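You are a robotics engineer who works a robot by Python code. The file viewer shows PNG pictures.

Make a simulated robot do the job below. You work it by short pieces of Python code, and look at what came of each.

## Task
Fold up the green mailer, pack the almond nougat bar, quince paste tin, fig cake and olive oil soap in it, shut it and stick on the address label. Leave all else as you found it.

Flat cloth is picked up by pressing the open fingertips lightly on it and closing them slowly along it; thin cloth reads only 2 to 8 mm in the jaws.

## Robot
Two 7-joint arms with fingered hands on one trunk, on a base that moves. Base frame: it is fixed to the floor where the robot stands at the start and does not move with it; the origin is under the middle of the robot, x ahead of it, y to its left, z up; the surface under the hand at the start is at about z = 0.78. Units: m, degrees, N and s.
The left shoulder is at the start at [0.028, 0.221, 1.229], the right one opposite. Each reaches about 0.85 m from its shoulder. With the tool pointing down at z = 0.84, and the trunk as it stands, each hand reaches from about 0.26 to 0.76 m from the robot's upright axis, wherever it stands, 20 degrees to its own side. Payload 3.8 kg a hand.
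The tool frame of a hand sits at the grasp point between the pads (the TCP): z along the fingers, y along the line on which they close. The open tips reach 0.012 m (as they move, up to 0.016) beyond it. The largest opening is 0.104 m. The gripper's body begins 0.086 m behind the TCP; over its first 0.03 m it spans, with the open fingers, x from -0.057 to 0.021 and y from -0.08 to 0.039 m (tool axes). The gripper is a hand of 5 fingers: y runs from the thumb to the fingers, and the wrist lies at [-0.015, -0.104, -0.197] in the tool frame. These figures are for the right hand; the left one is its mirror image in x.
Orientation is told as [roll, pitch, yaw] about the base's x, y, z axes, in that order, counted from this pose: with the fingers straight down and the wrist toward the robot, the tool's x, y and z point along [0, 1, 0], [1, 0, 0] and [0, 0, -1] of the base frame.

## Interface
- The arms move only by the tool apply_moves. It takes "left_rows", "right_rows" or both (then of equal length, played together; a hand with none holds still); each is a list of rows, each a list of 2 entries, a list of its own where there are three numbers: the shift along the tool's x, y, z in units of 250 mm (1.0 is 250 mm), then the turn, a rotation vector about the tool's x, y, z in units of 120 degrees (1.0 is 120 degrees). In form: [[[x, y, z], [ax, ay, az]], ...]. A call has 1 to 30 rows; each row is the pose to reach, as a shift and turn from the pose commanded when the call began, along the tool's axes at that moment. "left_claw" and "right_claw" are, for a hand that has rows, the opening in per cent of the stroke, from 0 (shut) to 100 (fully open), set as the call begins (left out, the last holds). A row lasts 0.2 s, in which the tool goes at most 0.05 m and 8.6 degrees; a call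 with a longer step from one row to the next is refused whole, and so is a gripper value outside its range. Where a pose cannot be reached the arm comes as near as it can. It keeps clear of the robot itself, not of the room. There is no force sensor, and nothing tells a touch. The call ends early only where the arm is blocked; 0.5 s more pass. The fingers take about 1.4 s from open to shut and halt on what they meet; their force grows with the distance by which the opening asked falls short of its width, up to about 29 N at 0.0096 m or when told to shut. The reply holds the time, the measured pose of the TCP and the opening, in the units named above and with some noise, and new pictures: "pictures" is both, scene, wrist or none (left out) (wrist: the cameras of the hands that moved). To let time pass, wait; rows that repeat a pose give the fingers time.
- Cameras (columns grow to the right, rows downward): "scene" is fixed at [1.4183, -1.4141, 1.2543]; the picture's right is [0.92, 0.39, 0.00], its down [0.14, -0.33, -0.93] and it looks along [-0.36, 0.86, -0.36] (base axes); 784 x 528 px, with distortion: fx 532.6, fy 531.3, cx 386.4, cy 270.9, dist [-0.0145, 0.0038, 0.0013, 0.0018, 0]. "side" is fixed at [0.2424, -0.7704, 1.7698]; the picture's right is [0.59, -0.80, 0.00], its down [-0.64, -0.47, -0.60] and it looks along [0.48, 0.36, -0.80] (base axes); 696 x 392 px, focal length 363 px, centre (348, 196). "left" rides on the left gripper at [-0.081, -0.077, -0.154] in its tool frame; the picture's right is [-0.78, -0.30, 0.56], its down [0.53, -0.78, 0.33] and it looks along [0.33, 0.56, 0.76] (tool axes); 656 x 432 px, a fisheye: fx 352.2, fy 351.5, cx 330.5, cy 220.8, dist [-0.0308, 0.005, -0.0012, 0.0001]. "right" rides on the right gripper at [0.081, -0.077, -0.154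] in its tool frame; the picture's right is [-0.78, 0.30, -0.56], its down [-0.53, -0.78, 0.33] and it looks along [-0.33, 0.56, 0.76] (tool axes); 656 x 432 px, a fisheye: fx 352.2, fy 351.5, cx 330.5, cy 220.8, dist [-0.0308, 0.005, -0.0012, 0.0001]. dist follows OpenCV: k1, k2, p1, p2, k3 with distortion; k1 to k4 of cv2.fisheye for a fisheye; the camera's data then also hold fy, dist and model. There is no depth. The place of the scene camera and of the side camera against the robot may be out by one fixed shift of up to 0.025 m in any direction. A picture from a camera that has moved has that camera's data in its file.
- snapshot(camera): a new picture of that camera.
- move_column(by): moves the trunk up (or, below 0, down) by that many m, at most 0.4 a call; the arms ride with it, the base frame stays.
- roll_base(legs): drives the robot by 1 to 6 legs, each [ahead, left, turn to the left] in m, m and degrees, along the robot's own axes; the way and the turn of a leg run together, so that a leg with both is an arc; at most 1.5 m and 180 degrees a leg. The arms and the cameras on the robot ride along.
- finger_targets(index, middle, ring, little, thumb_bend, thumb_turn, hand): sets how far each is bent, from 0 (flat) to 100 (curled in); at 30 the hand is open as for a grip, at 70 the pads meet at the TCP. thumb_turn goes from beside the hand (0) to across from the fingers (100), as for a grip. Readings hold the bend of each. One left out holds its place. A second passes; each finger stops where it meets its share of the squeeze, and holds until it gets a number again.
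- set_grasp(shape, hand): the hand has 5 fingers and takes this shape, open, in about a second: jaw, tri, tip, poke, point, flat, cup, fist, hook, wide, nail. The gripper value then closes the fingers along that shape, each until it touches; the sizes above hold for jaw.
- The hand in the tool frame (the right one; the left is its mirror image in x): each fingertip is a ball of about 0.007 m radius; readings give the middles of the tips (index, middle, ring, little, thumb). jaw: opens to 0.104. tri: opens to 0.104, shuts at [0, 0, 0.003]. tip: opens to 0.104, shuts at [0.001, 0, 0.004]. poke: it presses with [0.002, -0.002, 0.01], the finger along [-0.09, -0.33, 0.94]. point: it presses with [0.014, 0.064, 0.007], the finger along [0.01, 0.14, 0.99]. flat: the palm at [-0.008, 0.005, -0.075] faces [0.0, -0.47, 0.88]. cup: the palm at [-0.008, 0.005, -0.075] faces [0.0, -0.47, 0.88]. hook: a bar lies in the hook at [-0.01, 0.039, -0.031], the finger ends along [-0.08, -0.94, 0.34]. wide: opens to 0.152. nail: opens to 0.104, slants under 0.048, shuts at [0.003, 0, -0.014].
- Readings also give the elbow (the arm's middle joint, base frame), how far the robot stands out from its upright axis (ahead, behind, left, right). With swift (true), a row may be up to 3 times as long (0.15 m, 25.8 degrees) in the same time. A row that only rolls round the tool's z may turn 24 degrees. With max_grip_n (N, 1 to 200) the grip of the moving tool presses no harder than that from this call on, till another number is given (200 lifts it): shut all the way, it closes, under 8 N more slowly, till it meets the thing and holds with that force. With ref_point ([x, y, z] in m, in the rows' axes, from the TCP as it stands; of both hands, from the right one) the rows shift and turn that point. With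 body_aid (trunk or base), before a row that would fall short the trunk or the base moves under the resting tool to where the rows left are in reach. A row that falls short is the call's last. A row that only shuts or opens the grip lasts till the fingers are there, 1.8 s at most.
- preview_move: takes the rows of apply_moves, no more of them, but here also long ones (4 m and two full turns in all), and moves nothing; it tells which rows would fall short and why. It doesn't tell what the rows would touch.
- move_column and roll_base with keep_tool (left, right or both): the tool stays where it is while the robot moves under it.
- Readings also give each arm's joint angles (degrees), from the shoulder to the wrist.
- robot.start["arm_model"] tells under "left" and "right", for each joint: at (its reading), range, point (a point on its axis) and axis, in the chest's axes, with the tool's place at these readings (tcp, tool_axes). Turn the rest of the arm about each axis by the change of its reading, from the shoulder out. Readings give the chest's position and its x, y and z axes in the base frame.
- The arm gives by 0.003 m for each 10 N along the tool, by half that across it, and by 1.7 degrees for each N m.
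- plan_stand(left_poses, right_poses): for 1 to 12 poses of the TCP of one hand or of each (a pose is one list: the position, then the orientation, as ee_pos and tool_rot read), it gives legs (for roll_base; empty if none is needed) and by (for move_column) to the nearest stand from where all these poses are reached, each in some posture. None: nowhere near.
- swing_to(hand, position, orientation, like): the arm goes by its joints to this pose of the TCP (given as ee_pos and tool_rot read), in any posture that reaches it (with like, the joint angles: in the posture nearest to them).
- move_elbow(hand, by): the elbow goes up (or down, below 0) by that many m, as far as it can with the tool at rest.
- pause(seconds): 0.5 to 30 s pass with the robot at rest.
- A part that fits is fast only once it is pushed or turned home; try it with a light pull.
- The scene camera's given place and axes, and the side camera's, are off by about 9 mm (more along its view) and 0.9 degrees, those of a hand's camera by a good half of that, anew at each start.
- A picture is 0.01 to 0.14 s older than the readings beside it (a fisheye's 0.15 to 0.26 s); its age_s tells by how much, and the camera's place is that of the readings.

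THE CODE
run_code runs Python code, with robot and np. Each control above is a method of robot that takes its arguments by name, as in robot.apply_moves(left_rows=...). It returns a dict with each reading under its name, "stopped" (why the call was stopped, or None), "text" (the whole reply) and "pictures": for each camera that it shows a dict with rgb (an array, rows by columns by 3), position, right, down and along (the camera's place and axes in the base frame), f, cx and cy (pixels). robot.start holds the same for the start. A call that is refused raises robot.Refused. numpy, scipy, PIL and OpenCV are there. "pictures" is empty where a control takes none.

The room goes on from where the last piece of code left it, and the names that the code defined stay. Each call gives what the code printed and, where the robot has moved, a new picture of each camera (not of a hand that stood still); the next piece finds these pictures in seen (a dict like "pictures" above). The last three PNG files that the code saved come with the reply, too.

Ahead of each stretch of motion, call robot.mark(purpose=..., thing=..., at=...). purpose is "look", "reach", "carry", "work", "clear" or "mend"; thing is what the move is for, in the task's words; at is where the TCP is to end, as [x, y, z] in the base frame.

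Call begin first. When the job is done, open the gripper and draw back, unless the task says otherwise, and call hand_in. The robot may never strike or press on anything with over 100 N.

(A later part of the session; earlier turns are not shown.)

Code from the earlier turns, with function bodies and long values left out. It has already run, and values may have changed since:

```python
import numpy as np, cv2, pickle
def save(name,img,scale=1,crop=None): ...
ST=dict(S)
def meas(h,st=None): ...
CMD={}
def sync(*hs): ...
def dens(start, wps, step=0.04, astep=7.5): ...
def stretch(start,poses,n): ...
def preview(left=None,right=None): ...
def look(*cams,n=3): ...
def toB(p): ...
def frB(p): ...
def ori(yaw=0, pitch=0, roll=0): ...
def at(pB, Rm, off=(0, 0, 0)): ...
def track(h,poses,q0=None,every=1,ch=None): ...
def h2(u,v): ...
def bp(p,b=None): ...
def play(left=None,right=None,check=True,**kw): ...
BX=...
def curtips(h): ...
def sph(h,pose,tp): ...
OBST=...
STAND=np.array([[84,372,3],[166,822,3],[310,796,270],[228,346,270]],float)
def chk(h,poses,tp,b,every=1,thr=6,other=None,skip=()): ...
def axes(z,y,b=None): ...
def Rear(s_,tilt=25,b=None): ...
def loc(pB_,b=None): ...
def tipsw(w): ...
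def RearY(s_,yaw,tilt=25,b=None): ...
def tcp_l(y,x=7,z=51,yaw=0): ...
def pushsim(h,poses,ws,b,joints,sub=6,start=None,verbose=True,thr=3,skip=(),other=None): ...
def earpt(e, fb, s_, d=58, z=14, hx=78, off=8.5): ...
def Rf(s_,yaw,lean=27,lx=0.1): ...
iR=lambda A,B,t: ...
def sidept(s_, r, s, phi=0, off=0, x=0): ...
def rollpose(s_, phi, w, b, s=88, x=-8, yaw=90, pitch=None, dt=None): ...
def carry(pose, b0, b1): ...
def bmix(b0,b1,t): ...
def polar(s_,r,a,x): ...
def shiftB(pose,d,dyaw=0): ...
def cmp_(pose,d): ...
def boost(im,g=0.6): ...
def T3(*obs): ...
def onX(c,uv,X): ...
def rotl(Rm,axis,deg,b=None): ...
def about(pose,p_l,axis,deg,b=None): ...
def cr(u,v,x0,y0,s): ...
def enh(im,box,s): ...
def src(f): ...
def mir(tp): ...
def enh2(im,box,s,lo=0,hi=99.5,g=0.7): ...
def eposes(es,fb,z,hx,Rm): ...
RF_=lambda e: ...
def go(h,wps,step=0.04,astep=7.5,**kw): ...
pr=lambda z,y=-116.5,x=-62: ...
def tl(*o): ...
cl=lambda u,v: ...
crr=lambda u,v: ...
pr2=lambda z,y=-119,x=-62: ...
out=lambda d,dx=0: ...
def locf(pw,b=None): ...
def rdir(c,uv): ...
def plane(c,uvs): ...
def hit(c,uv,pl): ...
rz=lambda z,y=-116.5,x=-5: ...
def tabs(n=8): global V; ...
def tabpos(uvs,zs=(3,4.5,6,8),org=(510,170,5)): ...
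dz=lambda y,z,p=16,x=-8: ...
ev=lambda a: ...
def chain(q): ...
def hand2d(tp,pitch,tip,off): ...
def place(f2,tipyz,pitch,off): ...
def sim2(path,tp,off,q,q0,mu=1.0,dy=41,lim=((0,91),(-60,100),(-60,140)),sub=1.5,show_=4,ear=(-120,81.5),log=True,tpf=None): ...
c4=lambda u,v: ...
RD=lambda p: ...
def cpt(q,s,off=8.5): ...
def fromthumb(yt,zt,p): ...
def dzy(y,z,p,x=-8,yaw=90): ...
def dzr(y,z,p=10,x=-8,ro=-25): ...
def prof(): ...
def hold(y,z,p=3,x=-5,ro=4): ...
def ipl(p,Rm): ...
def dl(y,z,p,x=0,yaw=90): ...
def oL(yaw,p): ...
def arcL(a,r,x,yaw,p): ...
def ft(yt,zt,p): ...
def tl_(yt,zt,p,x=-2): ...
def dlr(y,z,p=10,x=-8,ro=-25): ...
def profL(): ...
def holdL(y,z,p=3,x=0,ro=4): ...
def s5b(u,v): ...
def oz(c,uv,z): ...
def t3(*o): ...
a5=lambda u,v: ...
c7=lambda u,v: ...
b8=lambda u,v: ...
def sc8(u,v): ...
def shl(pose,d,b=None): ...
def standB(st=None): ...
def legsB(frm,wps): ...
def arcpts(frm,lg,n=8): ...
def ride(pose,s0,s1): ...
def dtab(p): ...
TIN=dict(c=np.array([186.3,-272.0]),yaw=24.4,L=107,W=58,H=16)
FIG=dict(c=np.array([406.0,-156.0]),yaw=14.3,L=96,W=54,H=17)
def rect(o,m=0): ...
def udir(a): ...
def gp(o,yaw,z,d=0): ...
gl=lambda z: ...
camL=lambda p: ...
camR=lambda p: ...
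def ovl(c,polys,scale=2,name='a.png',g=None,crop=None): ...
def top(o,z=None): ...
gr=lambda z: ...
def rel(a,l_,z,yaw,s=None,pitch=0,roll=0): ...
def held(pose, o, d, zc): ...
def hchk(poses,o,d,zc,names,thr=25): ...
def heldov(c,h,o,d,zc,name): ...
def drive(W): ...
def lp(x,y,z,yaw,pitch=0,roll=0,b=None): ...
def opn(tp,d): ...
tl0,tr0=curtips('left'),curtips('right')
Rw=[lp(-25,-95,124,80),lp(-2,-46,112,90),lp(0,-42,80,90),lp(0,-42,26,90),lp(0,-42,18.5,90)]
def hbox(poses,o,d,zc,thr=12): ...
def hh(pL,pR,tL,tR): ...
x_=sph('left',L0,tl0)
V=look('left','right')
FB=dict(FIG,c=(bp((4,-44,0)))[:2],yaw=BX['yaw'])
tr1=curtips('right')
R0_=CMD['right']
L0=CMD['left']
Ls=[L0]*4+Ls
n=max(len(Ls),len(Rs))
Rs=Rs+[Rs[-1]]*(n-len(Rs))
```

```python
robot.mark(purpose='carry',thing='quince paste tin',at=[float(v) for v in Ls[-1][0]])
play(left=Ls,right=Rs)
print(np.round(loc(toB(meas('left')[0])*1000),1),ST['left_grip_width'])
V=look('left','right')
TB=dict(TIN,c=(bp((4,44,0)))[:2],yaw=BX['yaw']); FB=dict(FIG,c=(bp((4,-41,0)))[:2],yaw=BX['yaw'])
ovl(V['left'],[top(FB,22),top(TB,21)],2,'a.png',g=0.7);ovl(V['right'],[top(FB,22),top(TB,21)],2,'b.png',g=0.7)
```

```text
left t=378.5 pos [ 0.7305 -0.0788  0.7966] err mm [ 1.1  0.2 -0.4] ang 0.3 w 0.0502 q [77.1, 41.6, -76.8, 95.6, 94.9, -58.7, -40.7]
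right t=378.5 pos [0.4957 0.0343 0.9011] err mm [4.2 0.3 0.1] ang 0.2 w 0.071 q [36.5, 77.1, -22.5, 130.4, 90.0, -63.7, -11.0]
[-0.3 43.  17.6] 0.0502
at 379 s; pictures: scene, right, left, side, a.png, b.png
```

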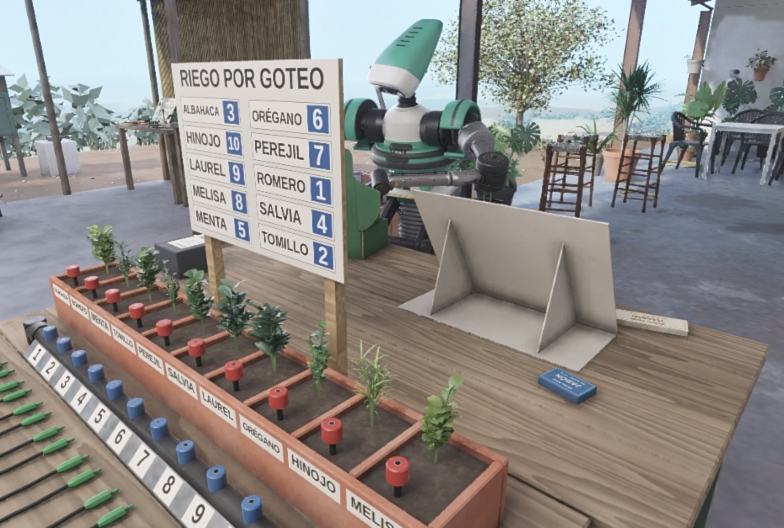

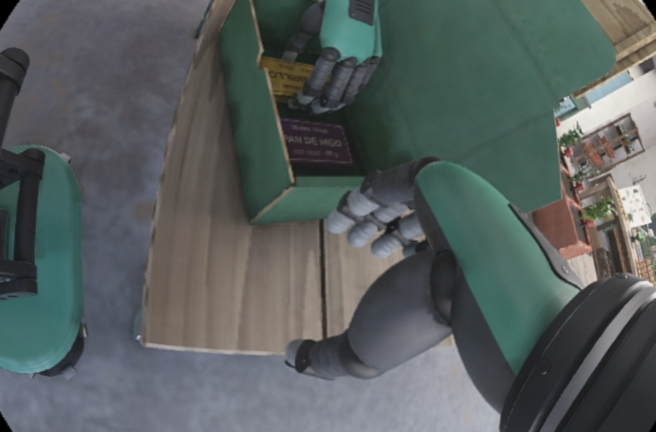

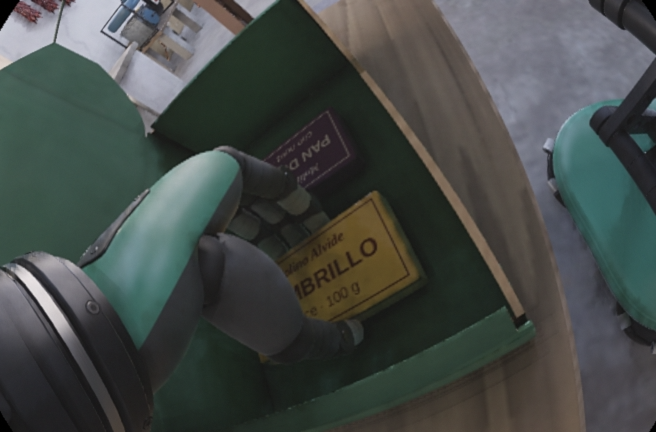

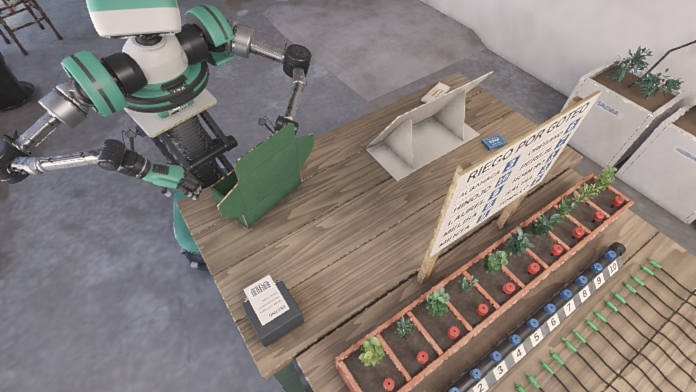

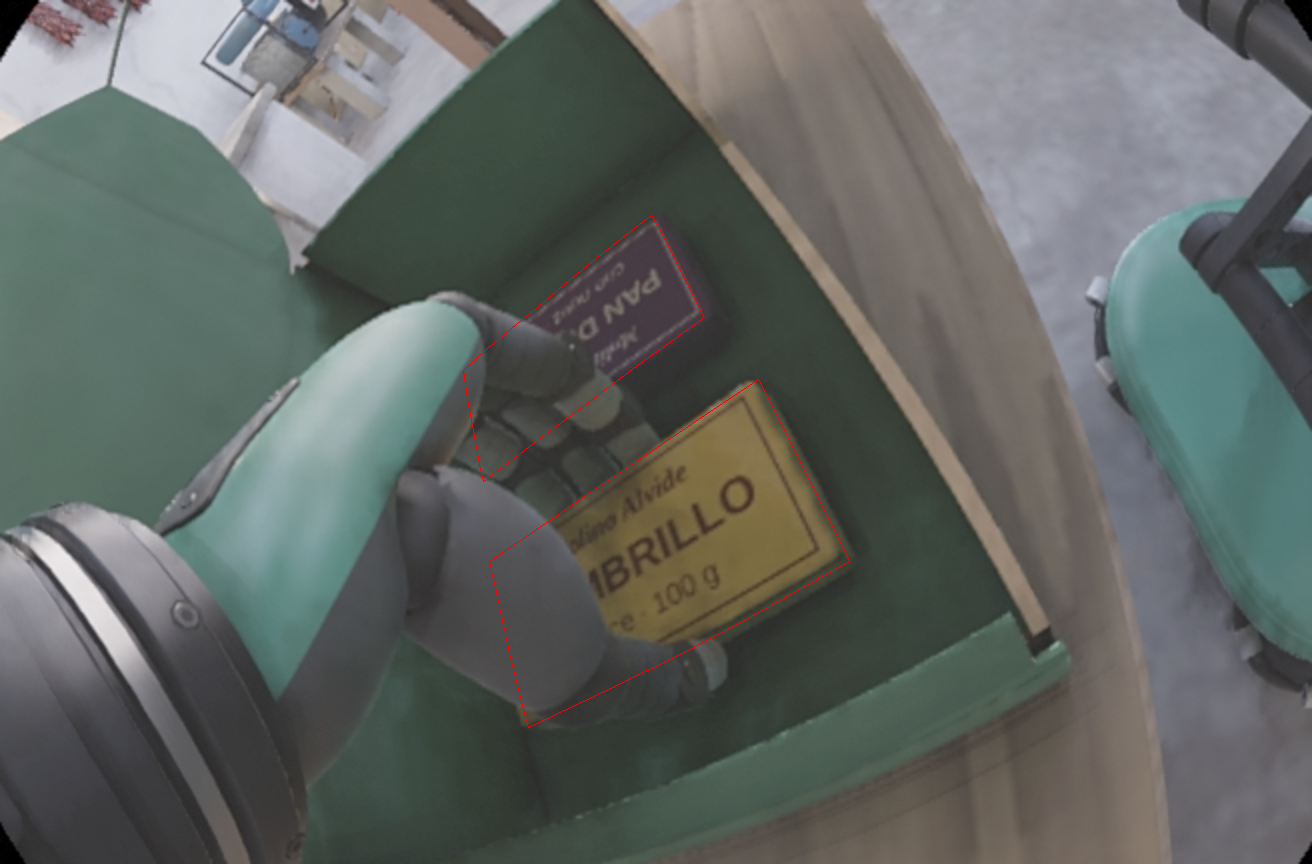

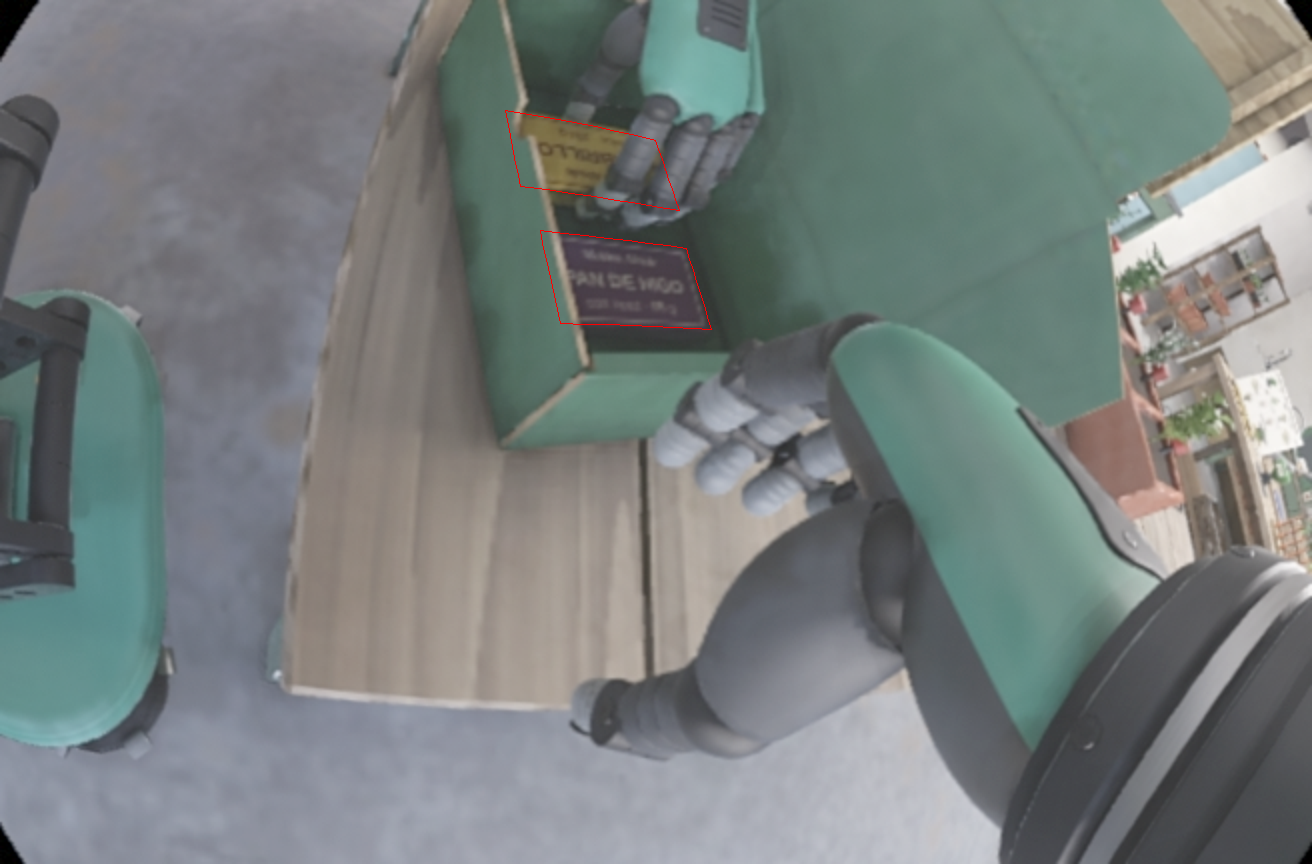

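```python
sync('right')
robot.mark(purpose='clear',thing='quince paste tin',at=[float(v) for v in rel(425,150,125,-40)[0]])
play(left=[lp(0,42,17.5,-90)],lc=67)
tl1=curtips('left')
Ls=dens(CMD['left'],[lp(0,42,30,-90),lp(-2,44,108,-90),lp(-35,90,126,-70),rel(425,160,125,-42)])
chk('left',Ls,tl1,BX,thr=12,skip=('table','base')); track('left',Ls,every=30)
play(left=Ls)
s0=standB(); W=[(-395,900,-11),(-275,1295,-48),(130,1390,-86)]
lg=legsB(s0,W); print(np.round(lg,3)); path=arcpts(s0,lg[0],16)+arcpts(W[0],lg[1],8)+arcpts(W[1],lg[2],8); print([int(dtab(p)) for p in path])
pl=[ride(CMD['left'],s0,p) for p in path]; prr=[ride(CMD['right'],s0,p) for p in path]
chk('left',pl,tl1,BX,thr=40,skip=('table',)); chk('right',prr,tr1,BX,thr=40,skip=('table',))
print([tuple(np.round(toB(p[0])[:2]*1000).astype(int).tolist()) for p in pl[::3]]); print([tuple(np.round(toB(p[0])[:2]*1000).astype(int).tolist()) for p in prr[::3]])
V=look('left','right')
ovl(V['left'],[top(FB,22),top(TB,21)],2,'a.png',g=0.7)
```

```text
left t=379.8 pos [ 0.7305 -0.079   0.7962] err mm [ 1.1  0.  -0.3] ang 0.3 w 0.0684 q [77.0, 41.6, -76.7, 95.5, 94.9, -58.7, -40.8]
0 [ 78  42 -76  96  96 -60 -40] err 0.0000 elbow [-254.  324.  236.] wrist [-28.  84. 227.]
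9 [ 84  77 -72 135  77 -58  19] err 0.0000 elbow [-382.  427.  303.] wrist [-181.  167.  322.]
left t=382.3 pos [ 0.848  -0.0171  0.904 ] err mm [0.2 0.3 0. ] ang 0.2 w 0.0689 q [83.3, 76.8, -71.8, 135.1, 77.0, -57.9, 18.5]
[[  0.052   0.987 -11.56 ]
 [ -0.092   0.41  -37.   ]
 [  0.072   0.418 -38.   ]]
[372, 380, 388, 395, 402, 407, 412, 416, 419, 421, 423, 424, 424, 423, 422, 420, 430, 435, 437, 434, 431, 430, 432, 435, 420, 407, 396, 388, 382, 380, 380, 383]
right 0 {'middleT/sR': 23, 'middleT/iR': 23, 'indexT/iR': 24, 'indexT/F': 25, 'middleT/eFR': 27, 'indexT/sR': 27, 'ringT/sR': 27, 'ringT/iR': 28, 'middleT/F': 29, 'indexT/eFR': 29, 'middle2/iR': 31, 'index2/F': 32, 'ringT/eFR': 32, 'middle2/sR': 32, 'index2/iR': 32, 'ring2/sR': 34, 'index2/sR': 34, 'middle2/eFR': 35, 'ring2/iR': 35, 'index2/eFR': 36, 'middle2/F': 37, 'ring2/eFR': 39}
right 1 {'indexT/F': 26, 'middleT/F': 32, 'index2/F': 34, 'middle2/F': 40, 'thumbT/sR': 40}
right 2 {'indexT/F': 29, 'index2/F': 36, 'thumbT/F': 37, 'middleT/F': 37}
right 3 {'thumbT/F': 33, 'indexT/F': 33, 'thumb2/F': 38, 'index2/F': 40}
right 4 {'indexT/iL': 23, 'indexT/sL': 24, 'middleT/iL': 25, 'middleT/sL': 27, 'thumbT/F': 28, 'indexT/eFL': 28, 'middleT/eFL': 31, 'index2/sL': 31, 'index2/iL': 31, 'middle2/iL': 32, 'ringT/iL': 33, 'thumb2/F': 34, 'middle2/sL': 34, 'index2/eFL': 35, 'ringT/sL': 37, 'middle2/eFL': 38, 'indexT/F': 39, 'ring2/iL': 39}
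right 5 {'thumbT/F': 25, 'thumbT/iL': 26, 'thumbT/sL': 28, 'thumbT/eFL': 30, 'thumb2/F': 31, 'thumb2/iL': 32, 'thumb2/sL': 33, 'thumb2/eFL': 35, 'ringT/sL': 35, 'ringT/iL': 40}
[(-107, 143), (-88, 312), (-62, 480), (-30, 647), (8, 812), (53, 976), (72, 1023), (103, 1064), (155, 1080), (233, 1048), (300, 997)]
[(-114, -212), (-108, -43), (-96, 126), (-77, 294), (-52, 461), (-21, 628), (-83, 702), (-124, 790), (-131, 869), (-97, 914), (-53, 949)]
at 382 s; pictures: scene, left, side, a.png
```

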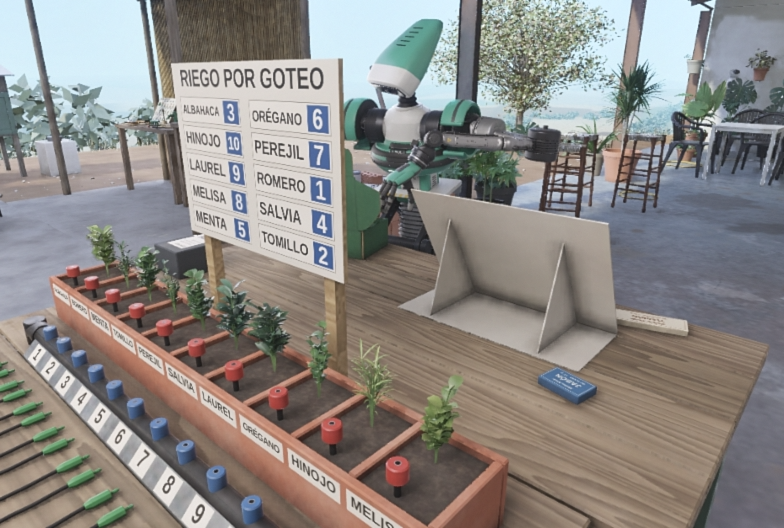

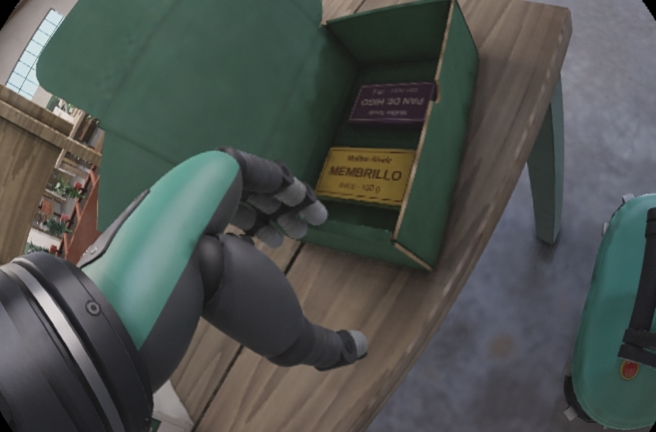

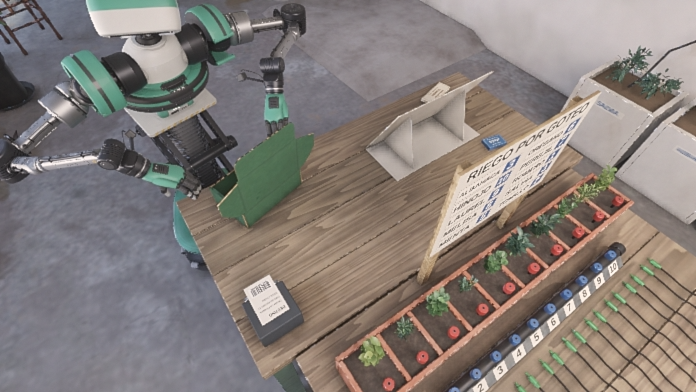

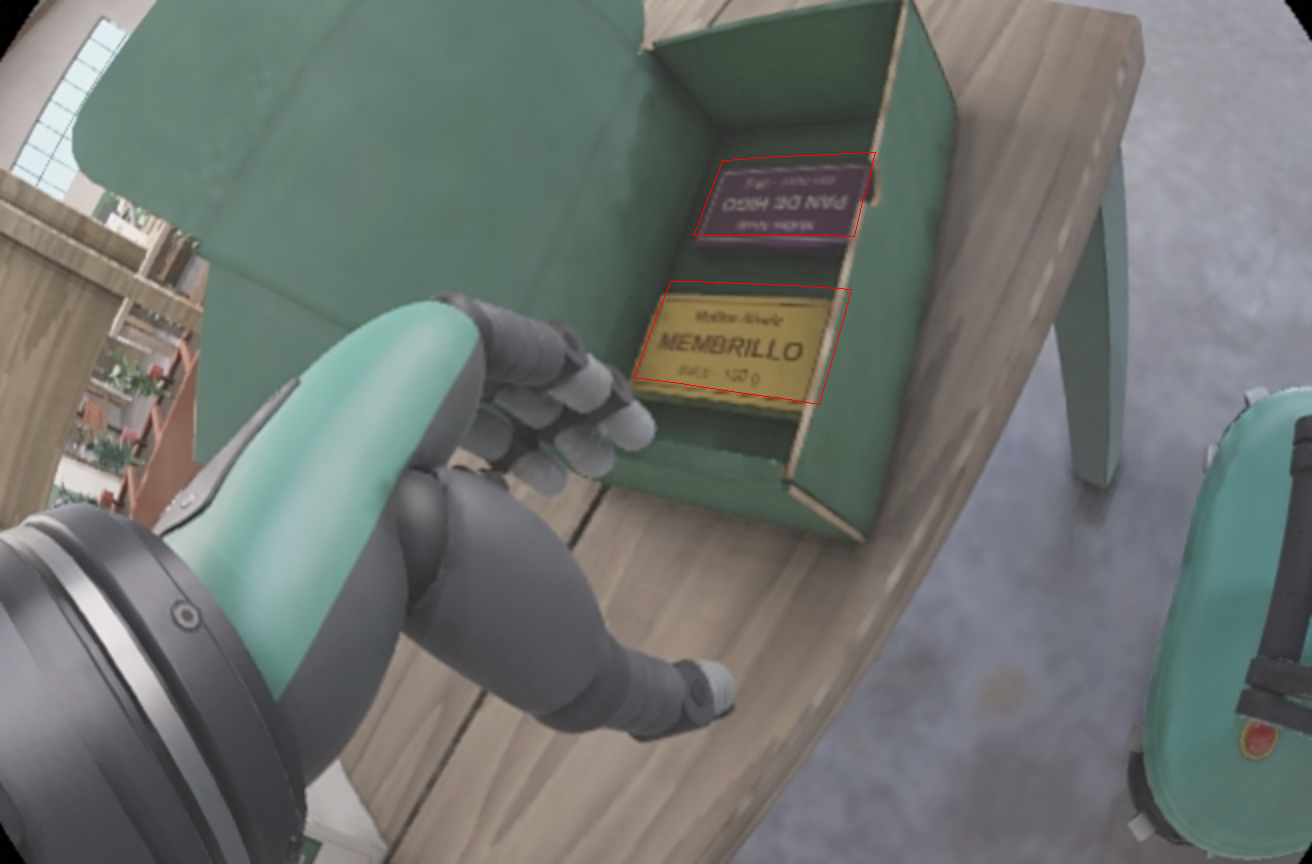

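```python
robot.mark(purpose='reach',thing='almond nougat bar and olive oil soap',at=[float(v) for v in frB(np.array([0.076,0.800,0.015]))])
drive(W)
V=look('side','scene','left','right'); VN=V
save('a.png',V['left']['rgb'],2); save('b.png',V['right']['rgb'],2)
```

```text
stopped None cut None t 392.8 [ 131.  1366.2  -87.2]
left [305. 947. 126.] 0.0689
right [-52. 936. 123.] 0.071
at 393 s; pictures: scene, right, left, side, a.png, b.png
```

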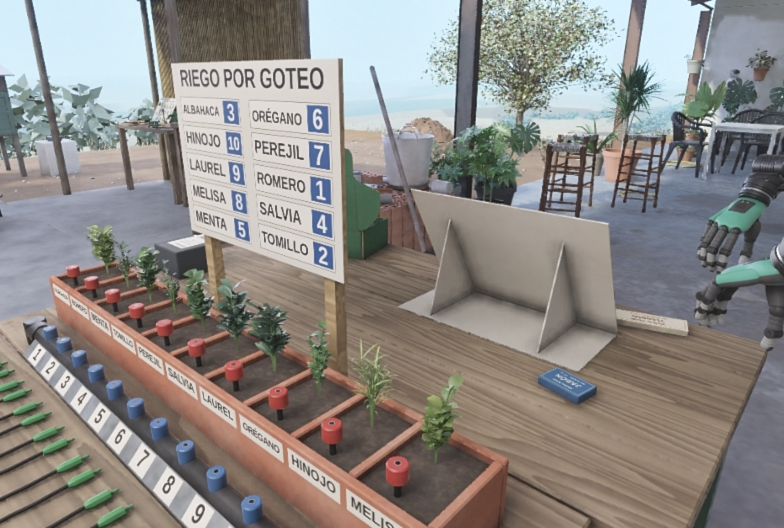

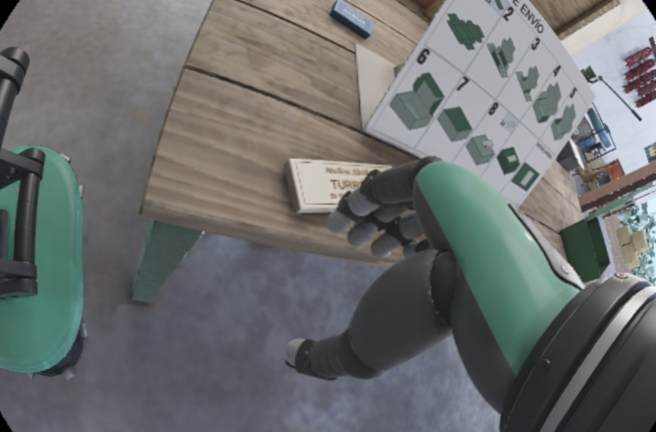

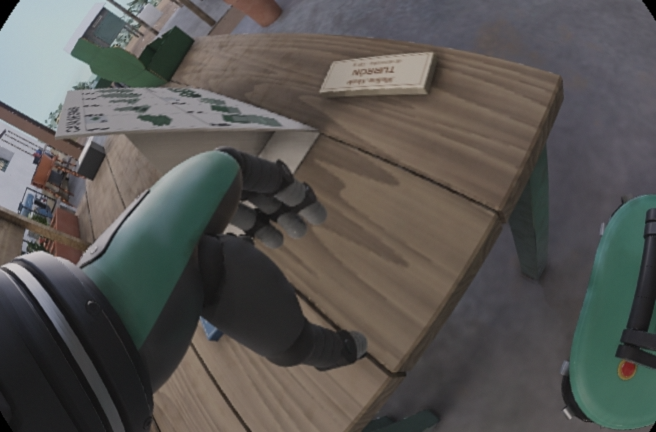

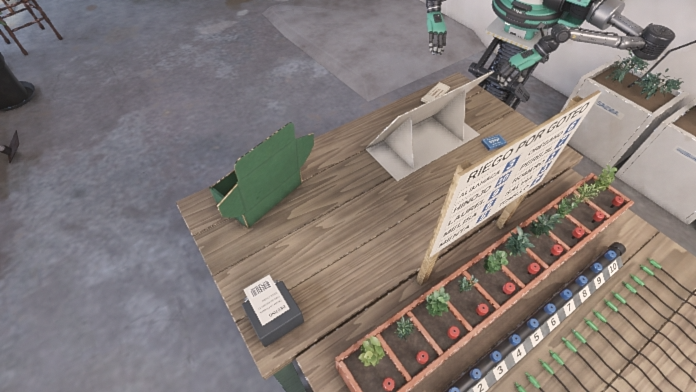

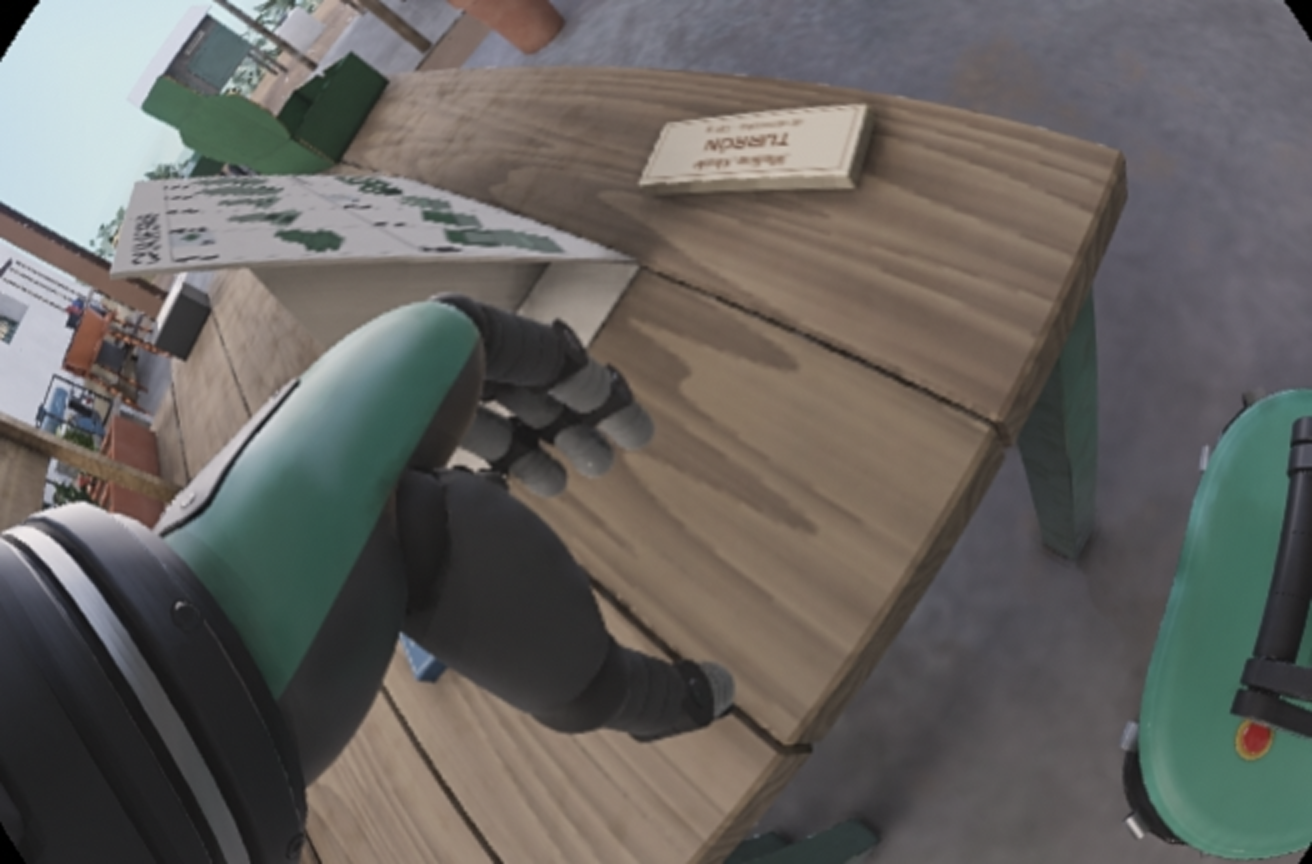

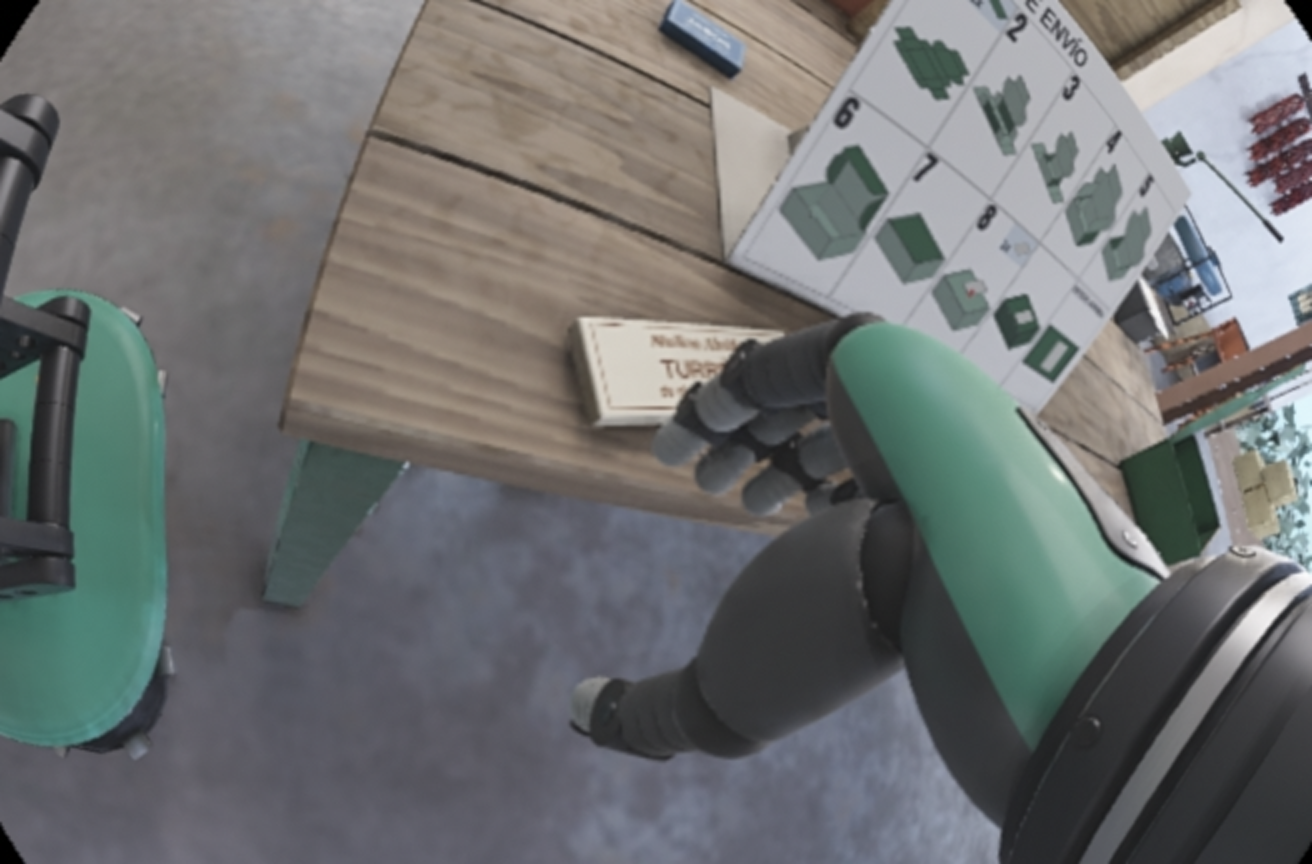

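```python
save('a.png',enh2(VN['right']['rgb'],(315,0,390,50),14,0,99.9,0.8))
save('b.png',enh2(VN['scene']['rgb'],(520,295,700,415),7,0,99.9,0.9))
save('c.png',enh2(VN['right']['rgb'],(430,90,580,220),8,0,99.9,0.9))
```

```text
at 393 s; pictures: a.png, b.png, c.png
```

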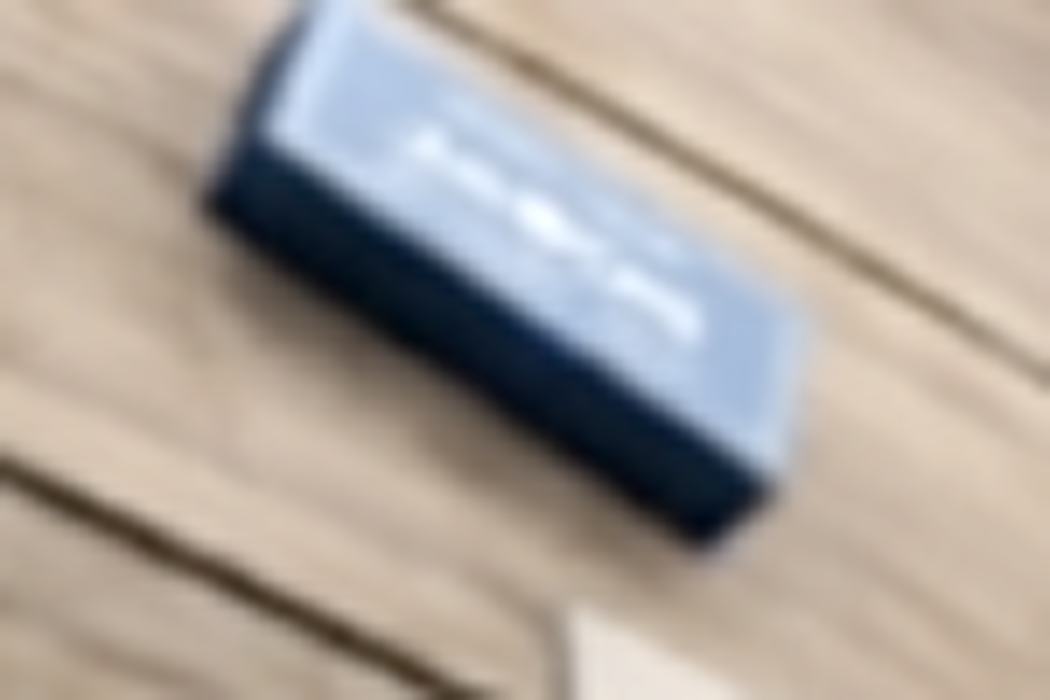

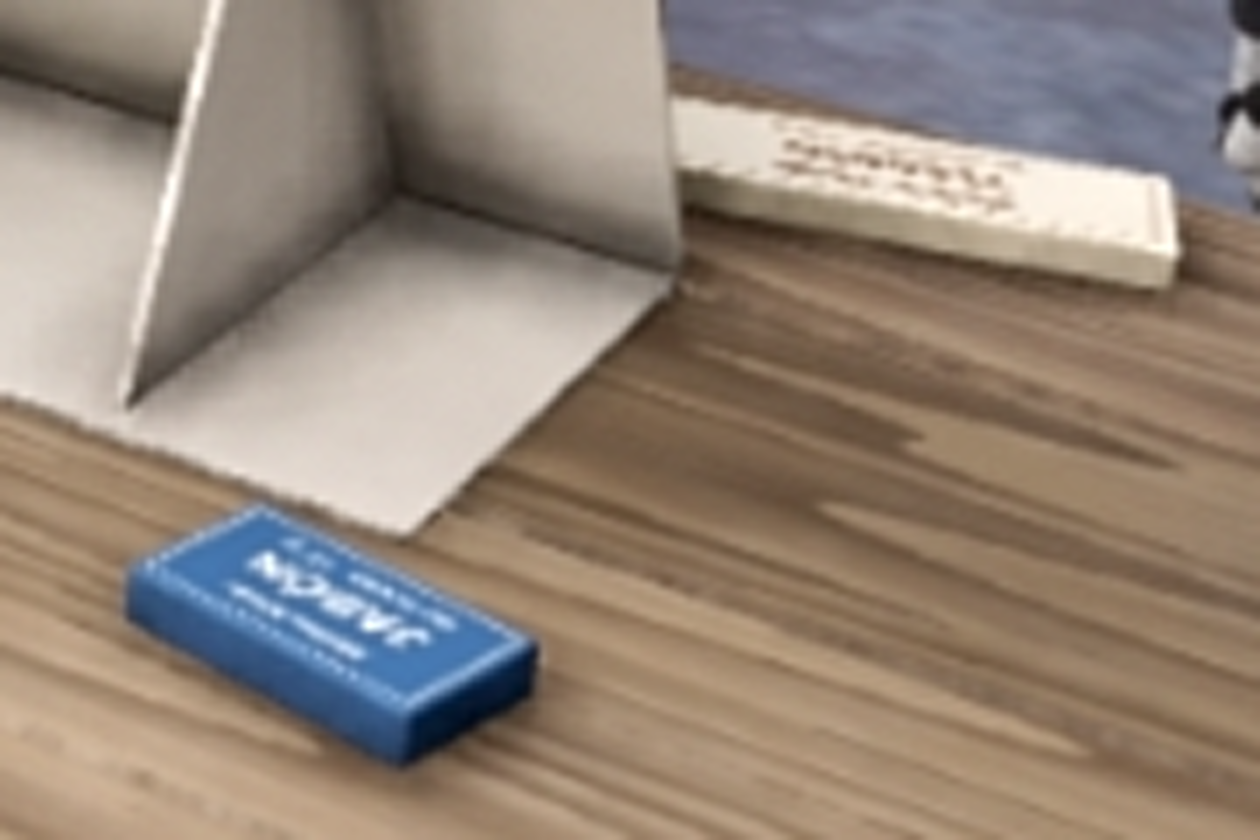

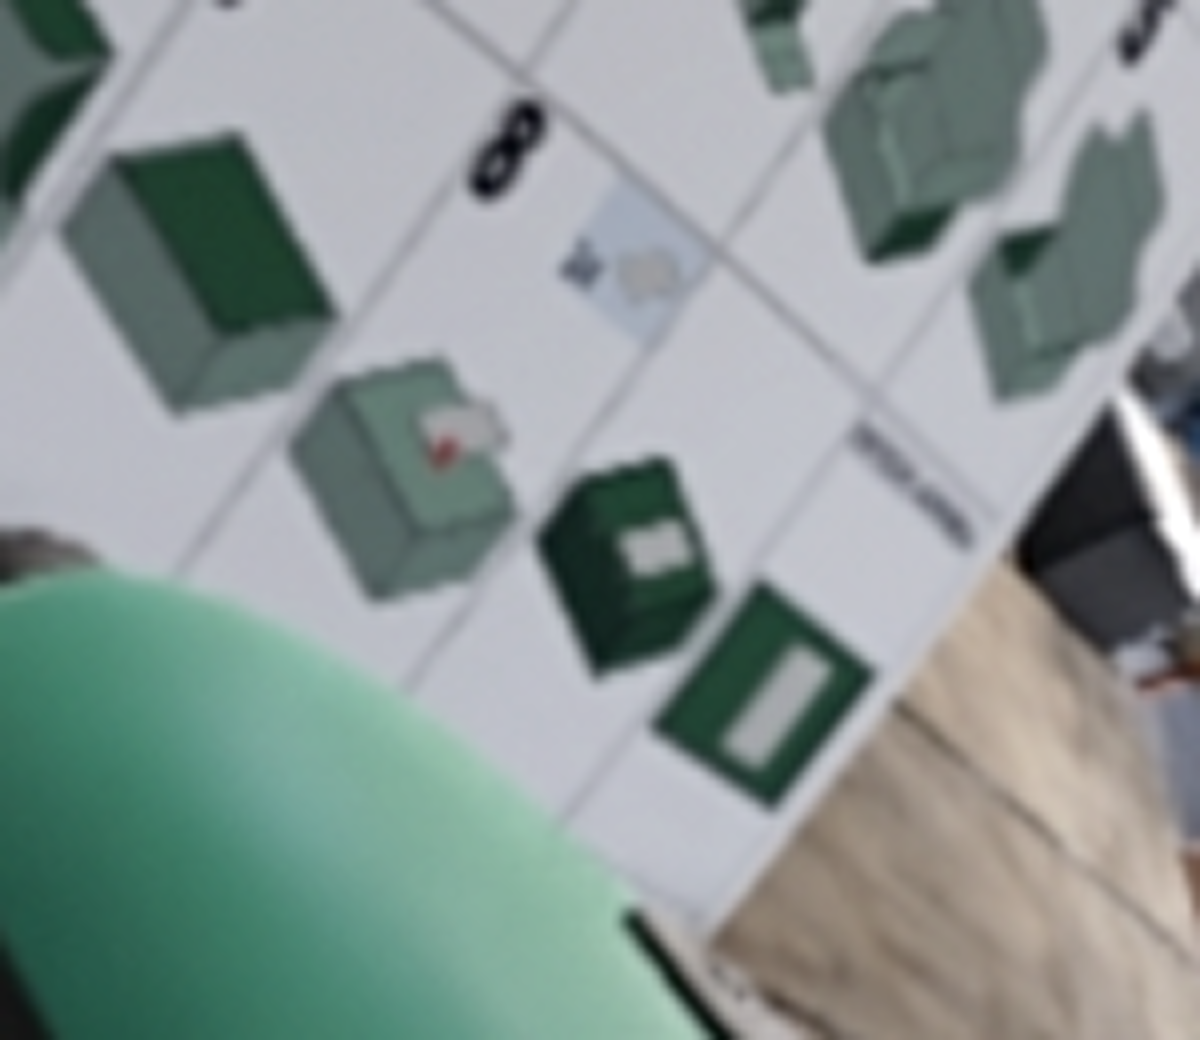

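```python
l_,r_,s_=VN['left'],VN['right'],VN['scene']
S7=lambda u,v: cr(u,v,520,295,7); R14=lambda u,v: cr(u,v,315,0,14)
print('N near +X',t3((l_,h2(847,179)),(r_,h2(578,317))),t3((l_,h2(847,179)),(r_,h2(578,317)),(s_,S7(1176,248))))
print('N near -X',t3((l_,h2(867,104)),(r_,h2(599,419))),t3((l_,h2(867,104)),(r_,h2(599,419)),(s_,S7(1170,176))))
print('N bottom',oz(l_,h2(855,188),0),t3((l_,h2(855,188)),(s_,S7(1170,290))))
for z in (14,17): print(z,[np.round(oz(l_,h2(*p),z)) for p in [(847,179),(867,104),(666,123),(639,184)]],[np.round(oz(r_,h2(*p),z)) for p in [(578,317),(599,419)]])
print('soap',t3((r_,R14(255,135)),(s_,S7(537,645))),t3((r_,R14(780,485)),(s_,S7(260,503))),t3((r_,R14(810,320)),(s_,S7(126,572))),'bot',t3((r_,R14(200,205)),(s_,S7(535,693))))
print([np.round(oz(s_,S7(*p),18)) for p in [(537,645),(260,503),(126,572),(408,716)]],np.round(oz(s_,S7(403,767),0)),np.round(oz(s_,S7(127,613),0)))
print('soap L',oz(l_,h2(430,683),0))
print('stand',t3((l_,h2(638,262)),(r_,h2(727,262)),(s_,S7(680,280))),t3((r_,h2(712,88)),(s_,S7(410,535))),t3((l_,h2(110,275)),(s_,(1216/2,447/2))),oz(s_,S7(130,408),2))
```

```text
N near +X [ 94.2 881.5  13.1] [ 93.  880.6  17.2]
N near -X [ 38.8 876.9  14.3] [ 38.  875.8  17.1]
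N bottom [ 89.8 878.2   0. ] [ 92.5 879.4   6.8]
14 [array([ 94., 880.,  14.]), array([ 38., 874.,  14.]), array([ 51., 727.,  14.]), array([105., 733.,  14.])] [array([ 93., 884.,  14.]), array([ 38., 879.,  14.])]
17 [array([ 97., 882.,  17.]), array([ 40., 876.,  17.]), array([ 54., 730.,  17.]), array([107., 736.,  17.])] [array([ 91., 885.,  17.]), array([ 37., 881.,  17.])]
soap [399.4 766.4  19.5] [369.9 694.9  20.3] [416.2 675.2  19.1] bot [398.6 766.9   7.1]
[array([392., 762.,  18.]), array([362., 691.,  18.]), array([411., 672.,  18.]), array([438., 744.,  18.])] [430. 743.   0.] [399. 671.   0.]
soap L [450.3 739.3   0. ]
stand [158.8 759.3   7.2] [341.3 725.4   7.2] [304.7 730.3 265.1] [301.3 642.9   2. ]
at 393 s; pictures: none, as the robot has not moved
```

```python
NOU=dict(c=np.array([72.4,805.0]),yaw=94.6,L=149,W=55,H=15)
SOA=dict(c=np.array([408.0,720.6]),yaw=67.5,L=77,W=50,H=17)
STAND[:]=np.array([[85,350,3],[152,758,3],[305,731,266],[240,325,266]],float)
OBST['sup']=(np.array([[130,672],[305,645],[304,638],[129,665]],float),0,180)
sync('left','right')
gr=lambda z: gp(NOU,NOU['yaw']-90,z,4)
gl=lambda z: gp(SOA,SOA['yaw']-180,z,-5)
L0=CMD['left'];R0_=CMD['right']
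Ls=dens(L0,[at((385,830,112),ori(-118)),gl(88),gl(55)])
Rs=dens(R0_,[at((30,850,105),ori(-10)),gr(80),gr(55)])
print(len(Ls),len(Rs))
chk('left',Ls+[gl(14)],'jaw',BX,thr=45,skip=('table',)); chk('right',Rs+[gr(14)],tr1,BX,thr=45,skip=('table',))
track('left',Ls+[gl(14)],every=30);track('right',Rs+[gr(14)],every=30)
n=max(len(Ls),len(Rs)); Ls2=stretch(L0,Ls,n); Rs2=stretch(R0_,Rs,n)
print(preview(left=Ls2+[gl(14)],right=Rs2+[gr(14)]))
```

```text
8 7
right 7 {'littleT/stand': 35, 'ring2/stand': 37, 'ringT/stand': 37, 'little2/stand': 39, 'ring1/stand': 43}
0 [ 83  75 -72 129  77 -57  17] err 0.0000 elbow [ 634. 1224.  301.] wrist [400. 993. 319.]
8 [ 79  50 -76  78  75 -47   3] err 0.0000 elbow [ 568. 1121.  250.] wrist [457. 813. 211.]
0 [ 43  65 -26 124  86 -72 -16] err 0.0000 elbow [-342. 1184.  222.] wrist [-131.  949.  316.]
7 [ 61  29 -46  78  83 -81 -59] err 0.0000 elbow [-199. 1066.  168.] wrist [-31. 786. 211.]
every row is in reach
left fingertips at the last pose, as now bent (base frame): [[1.373, -0.59, 0.788], [1.364, -0.605, 0.788], [1.355, -0.619, 0.791], [1.348, -0.631, 0.804], [1.443, -0.638, 0.789]]
right fingertips at the last pose, as now bent (base frame): [[1.541, -0.342, 0.789], [1.524, -0.341, 0.789], [1.507, -0.341, 0.793], [1.493, -0.342, 0.806], [1.54, -0.259, 0.79]]
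at 393 s; pictures: scene, side
```

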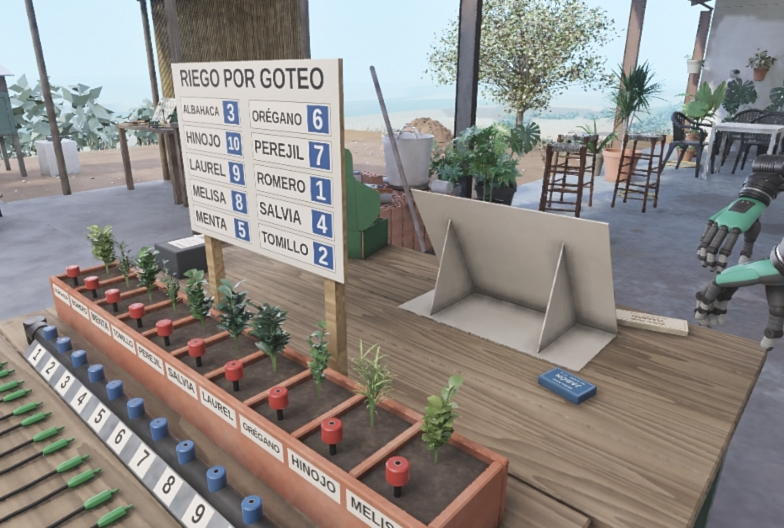

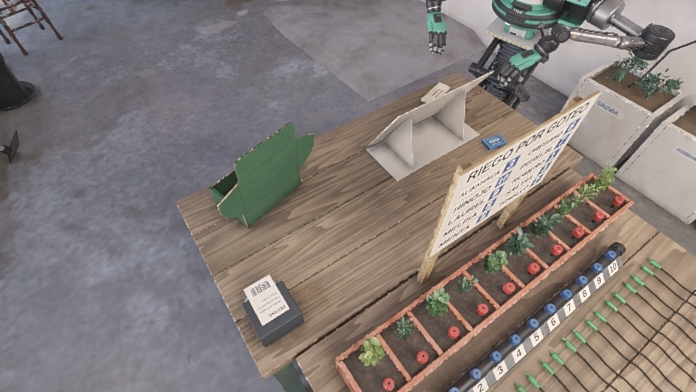

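```python
play(left=Ls2,right=Rs2,lc=100,rc=74)
V=look('left','right'); VN2=V
ovl(V['left'],[top(SOA),top(NOU)],2,'a.png'); ovl(V['right'],[top(SOA),top(NOU)],2,'b.png')
print(np.round(curtips('left'),1).tolist(),np.round(curtips('right'),1).tolist())
```

```text
left t=394.9 pos [ 1.4044 -0.6148  0.8318] err mm [-1.3  1.4 -2.2] ang 0.2 w 0.1021 q [81.2, 50.6, -72.8, 80.3, 75.7, -52.6, 3.2]
right t=394.9 pos [ 1.5365 -0.3     0.8353] err mm [-0.7  0.1  1.3] ang 0.2 w 0.0786 q [64.6, 29.1, -45.5, 80.7, 84.6, -84.8, -55.5]
[[6.8, 58.9, 2.8], [-10.6, 58.5, 4.0], [-27.8, 59.7, -0.2], [-41.4, 54.0, -16.5], [0.6, -58.6, 2.1]] [[6.0, 45.3, 4.1], [-10.6, 45.4, 4.4], [-27.6, 45.5, 0.6], [-43.3, 46.8, -13.6], [0.6, -45.8, 3.6]]
at 395 s; pictures: scene, right, left, side, a.png, b.png
```

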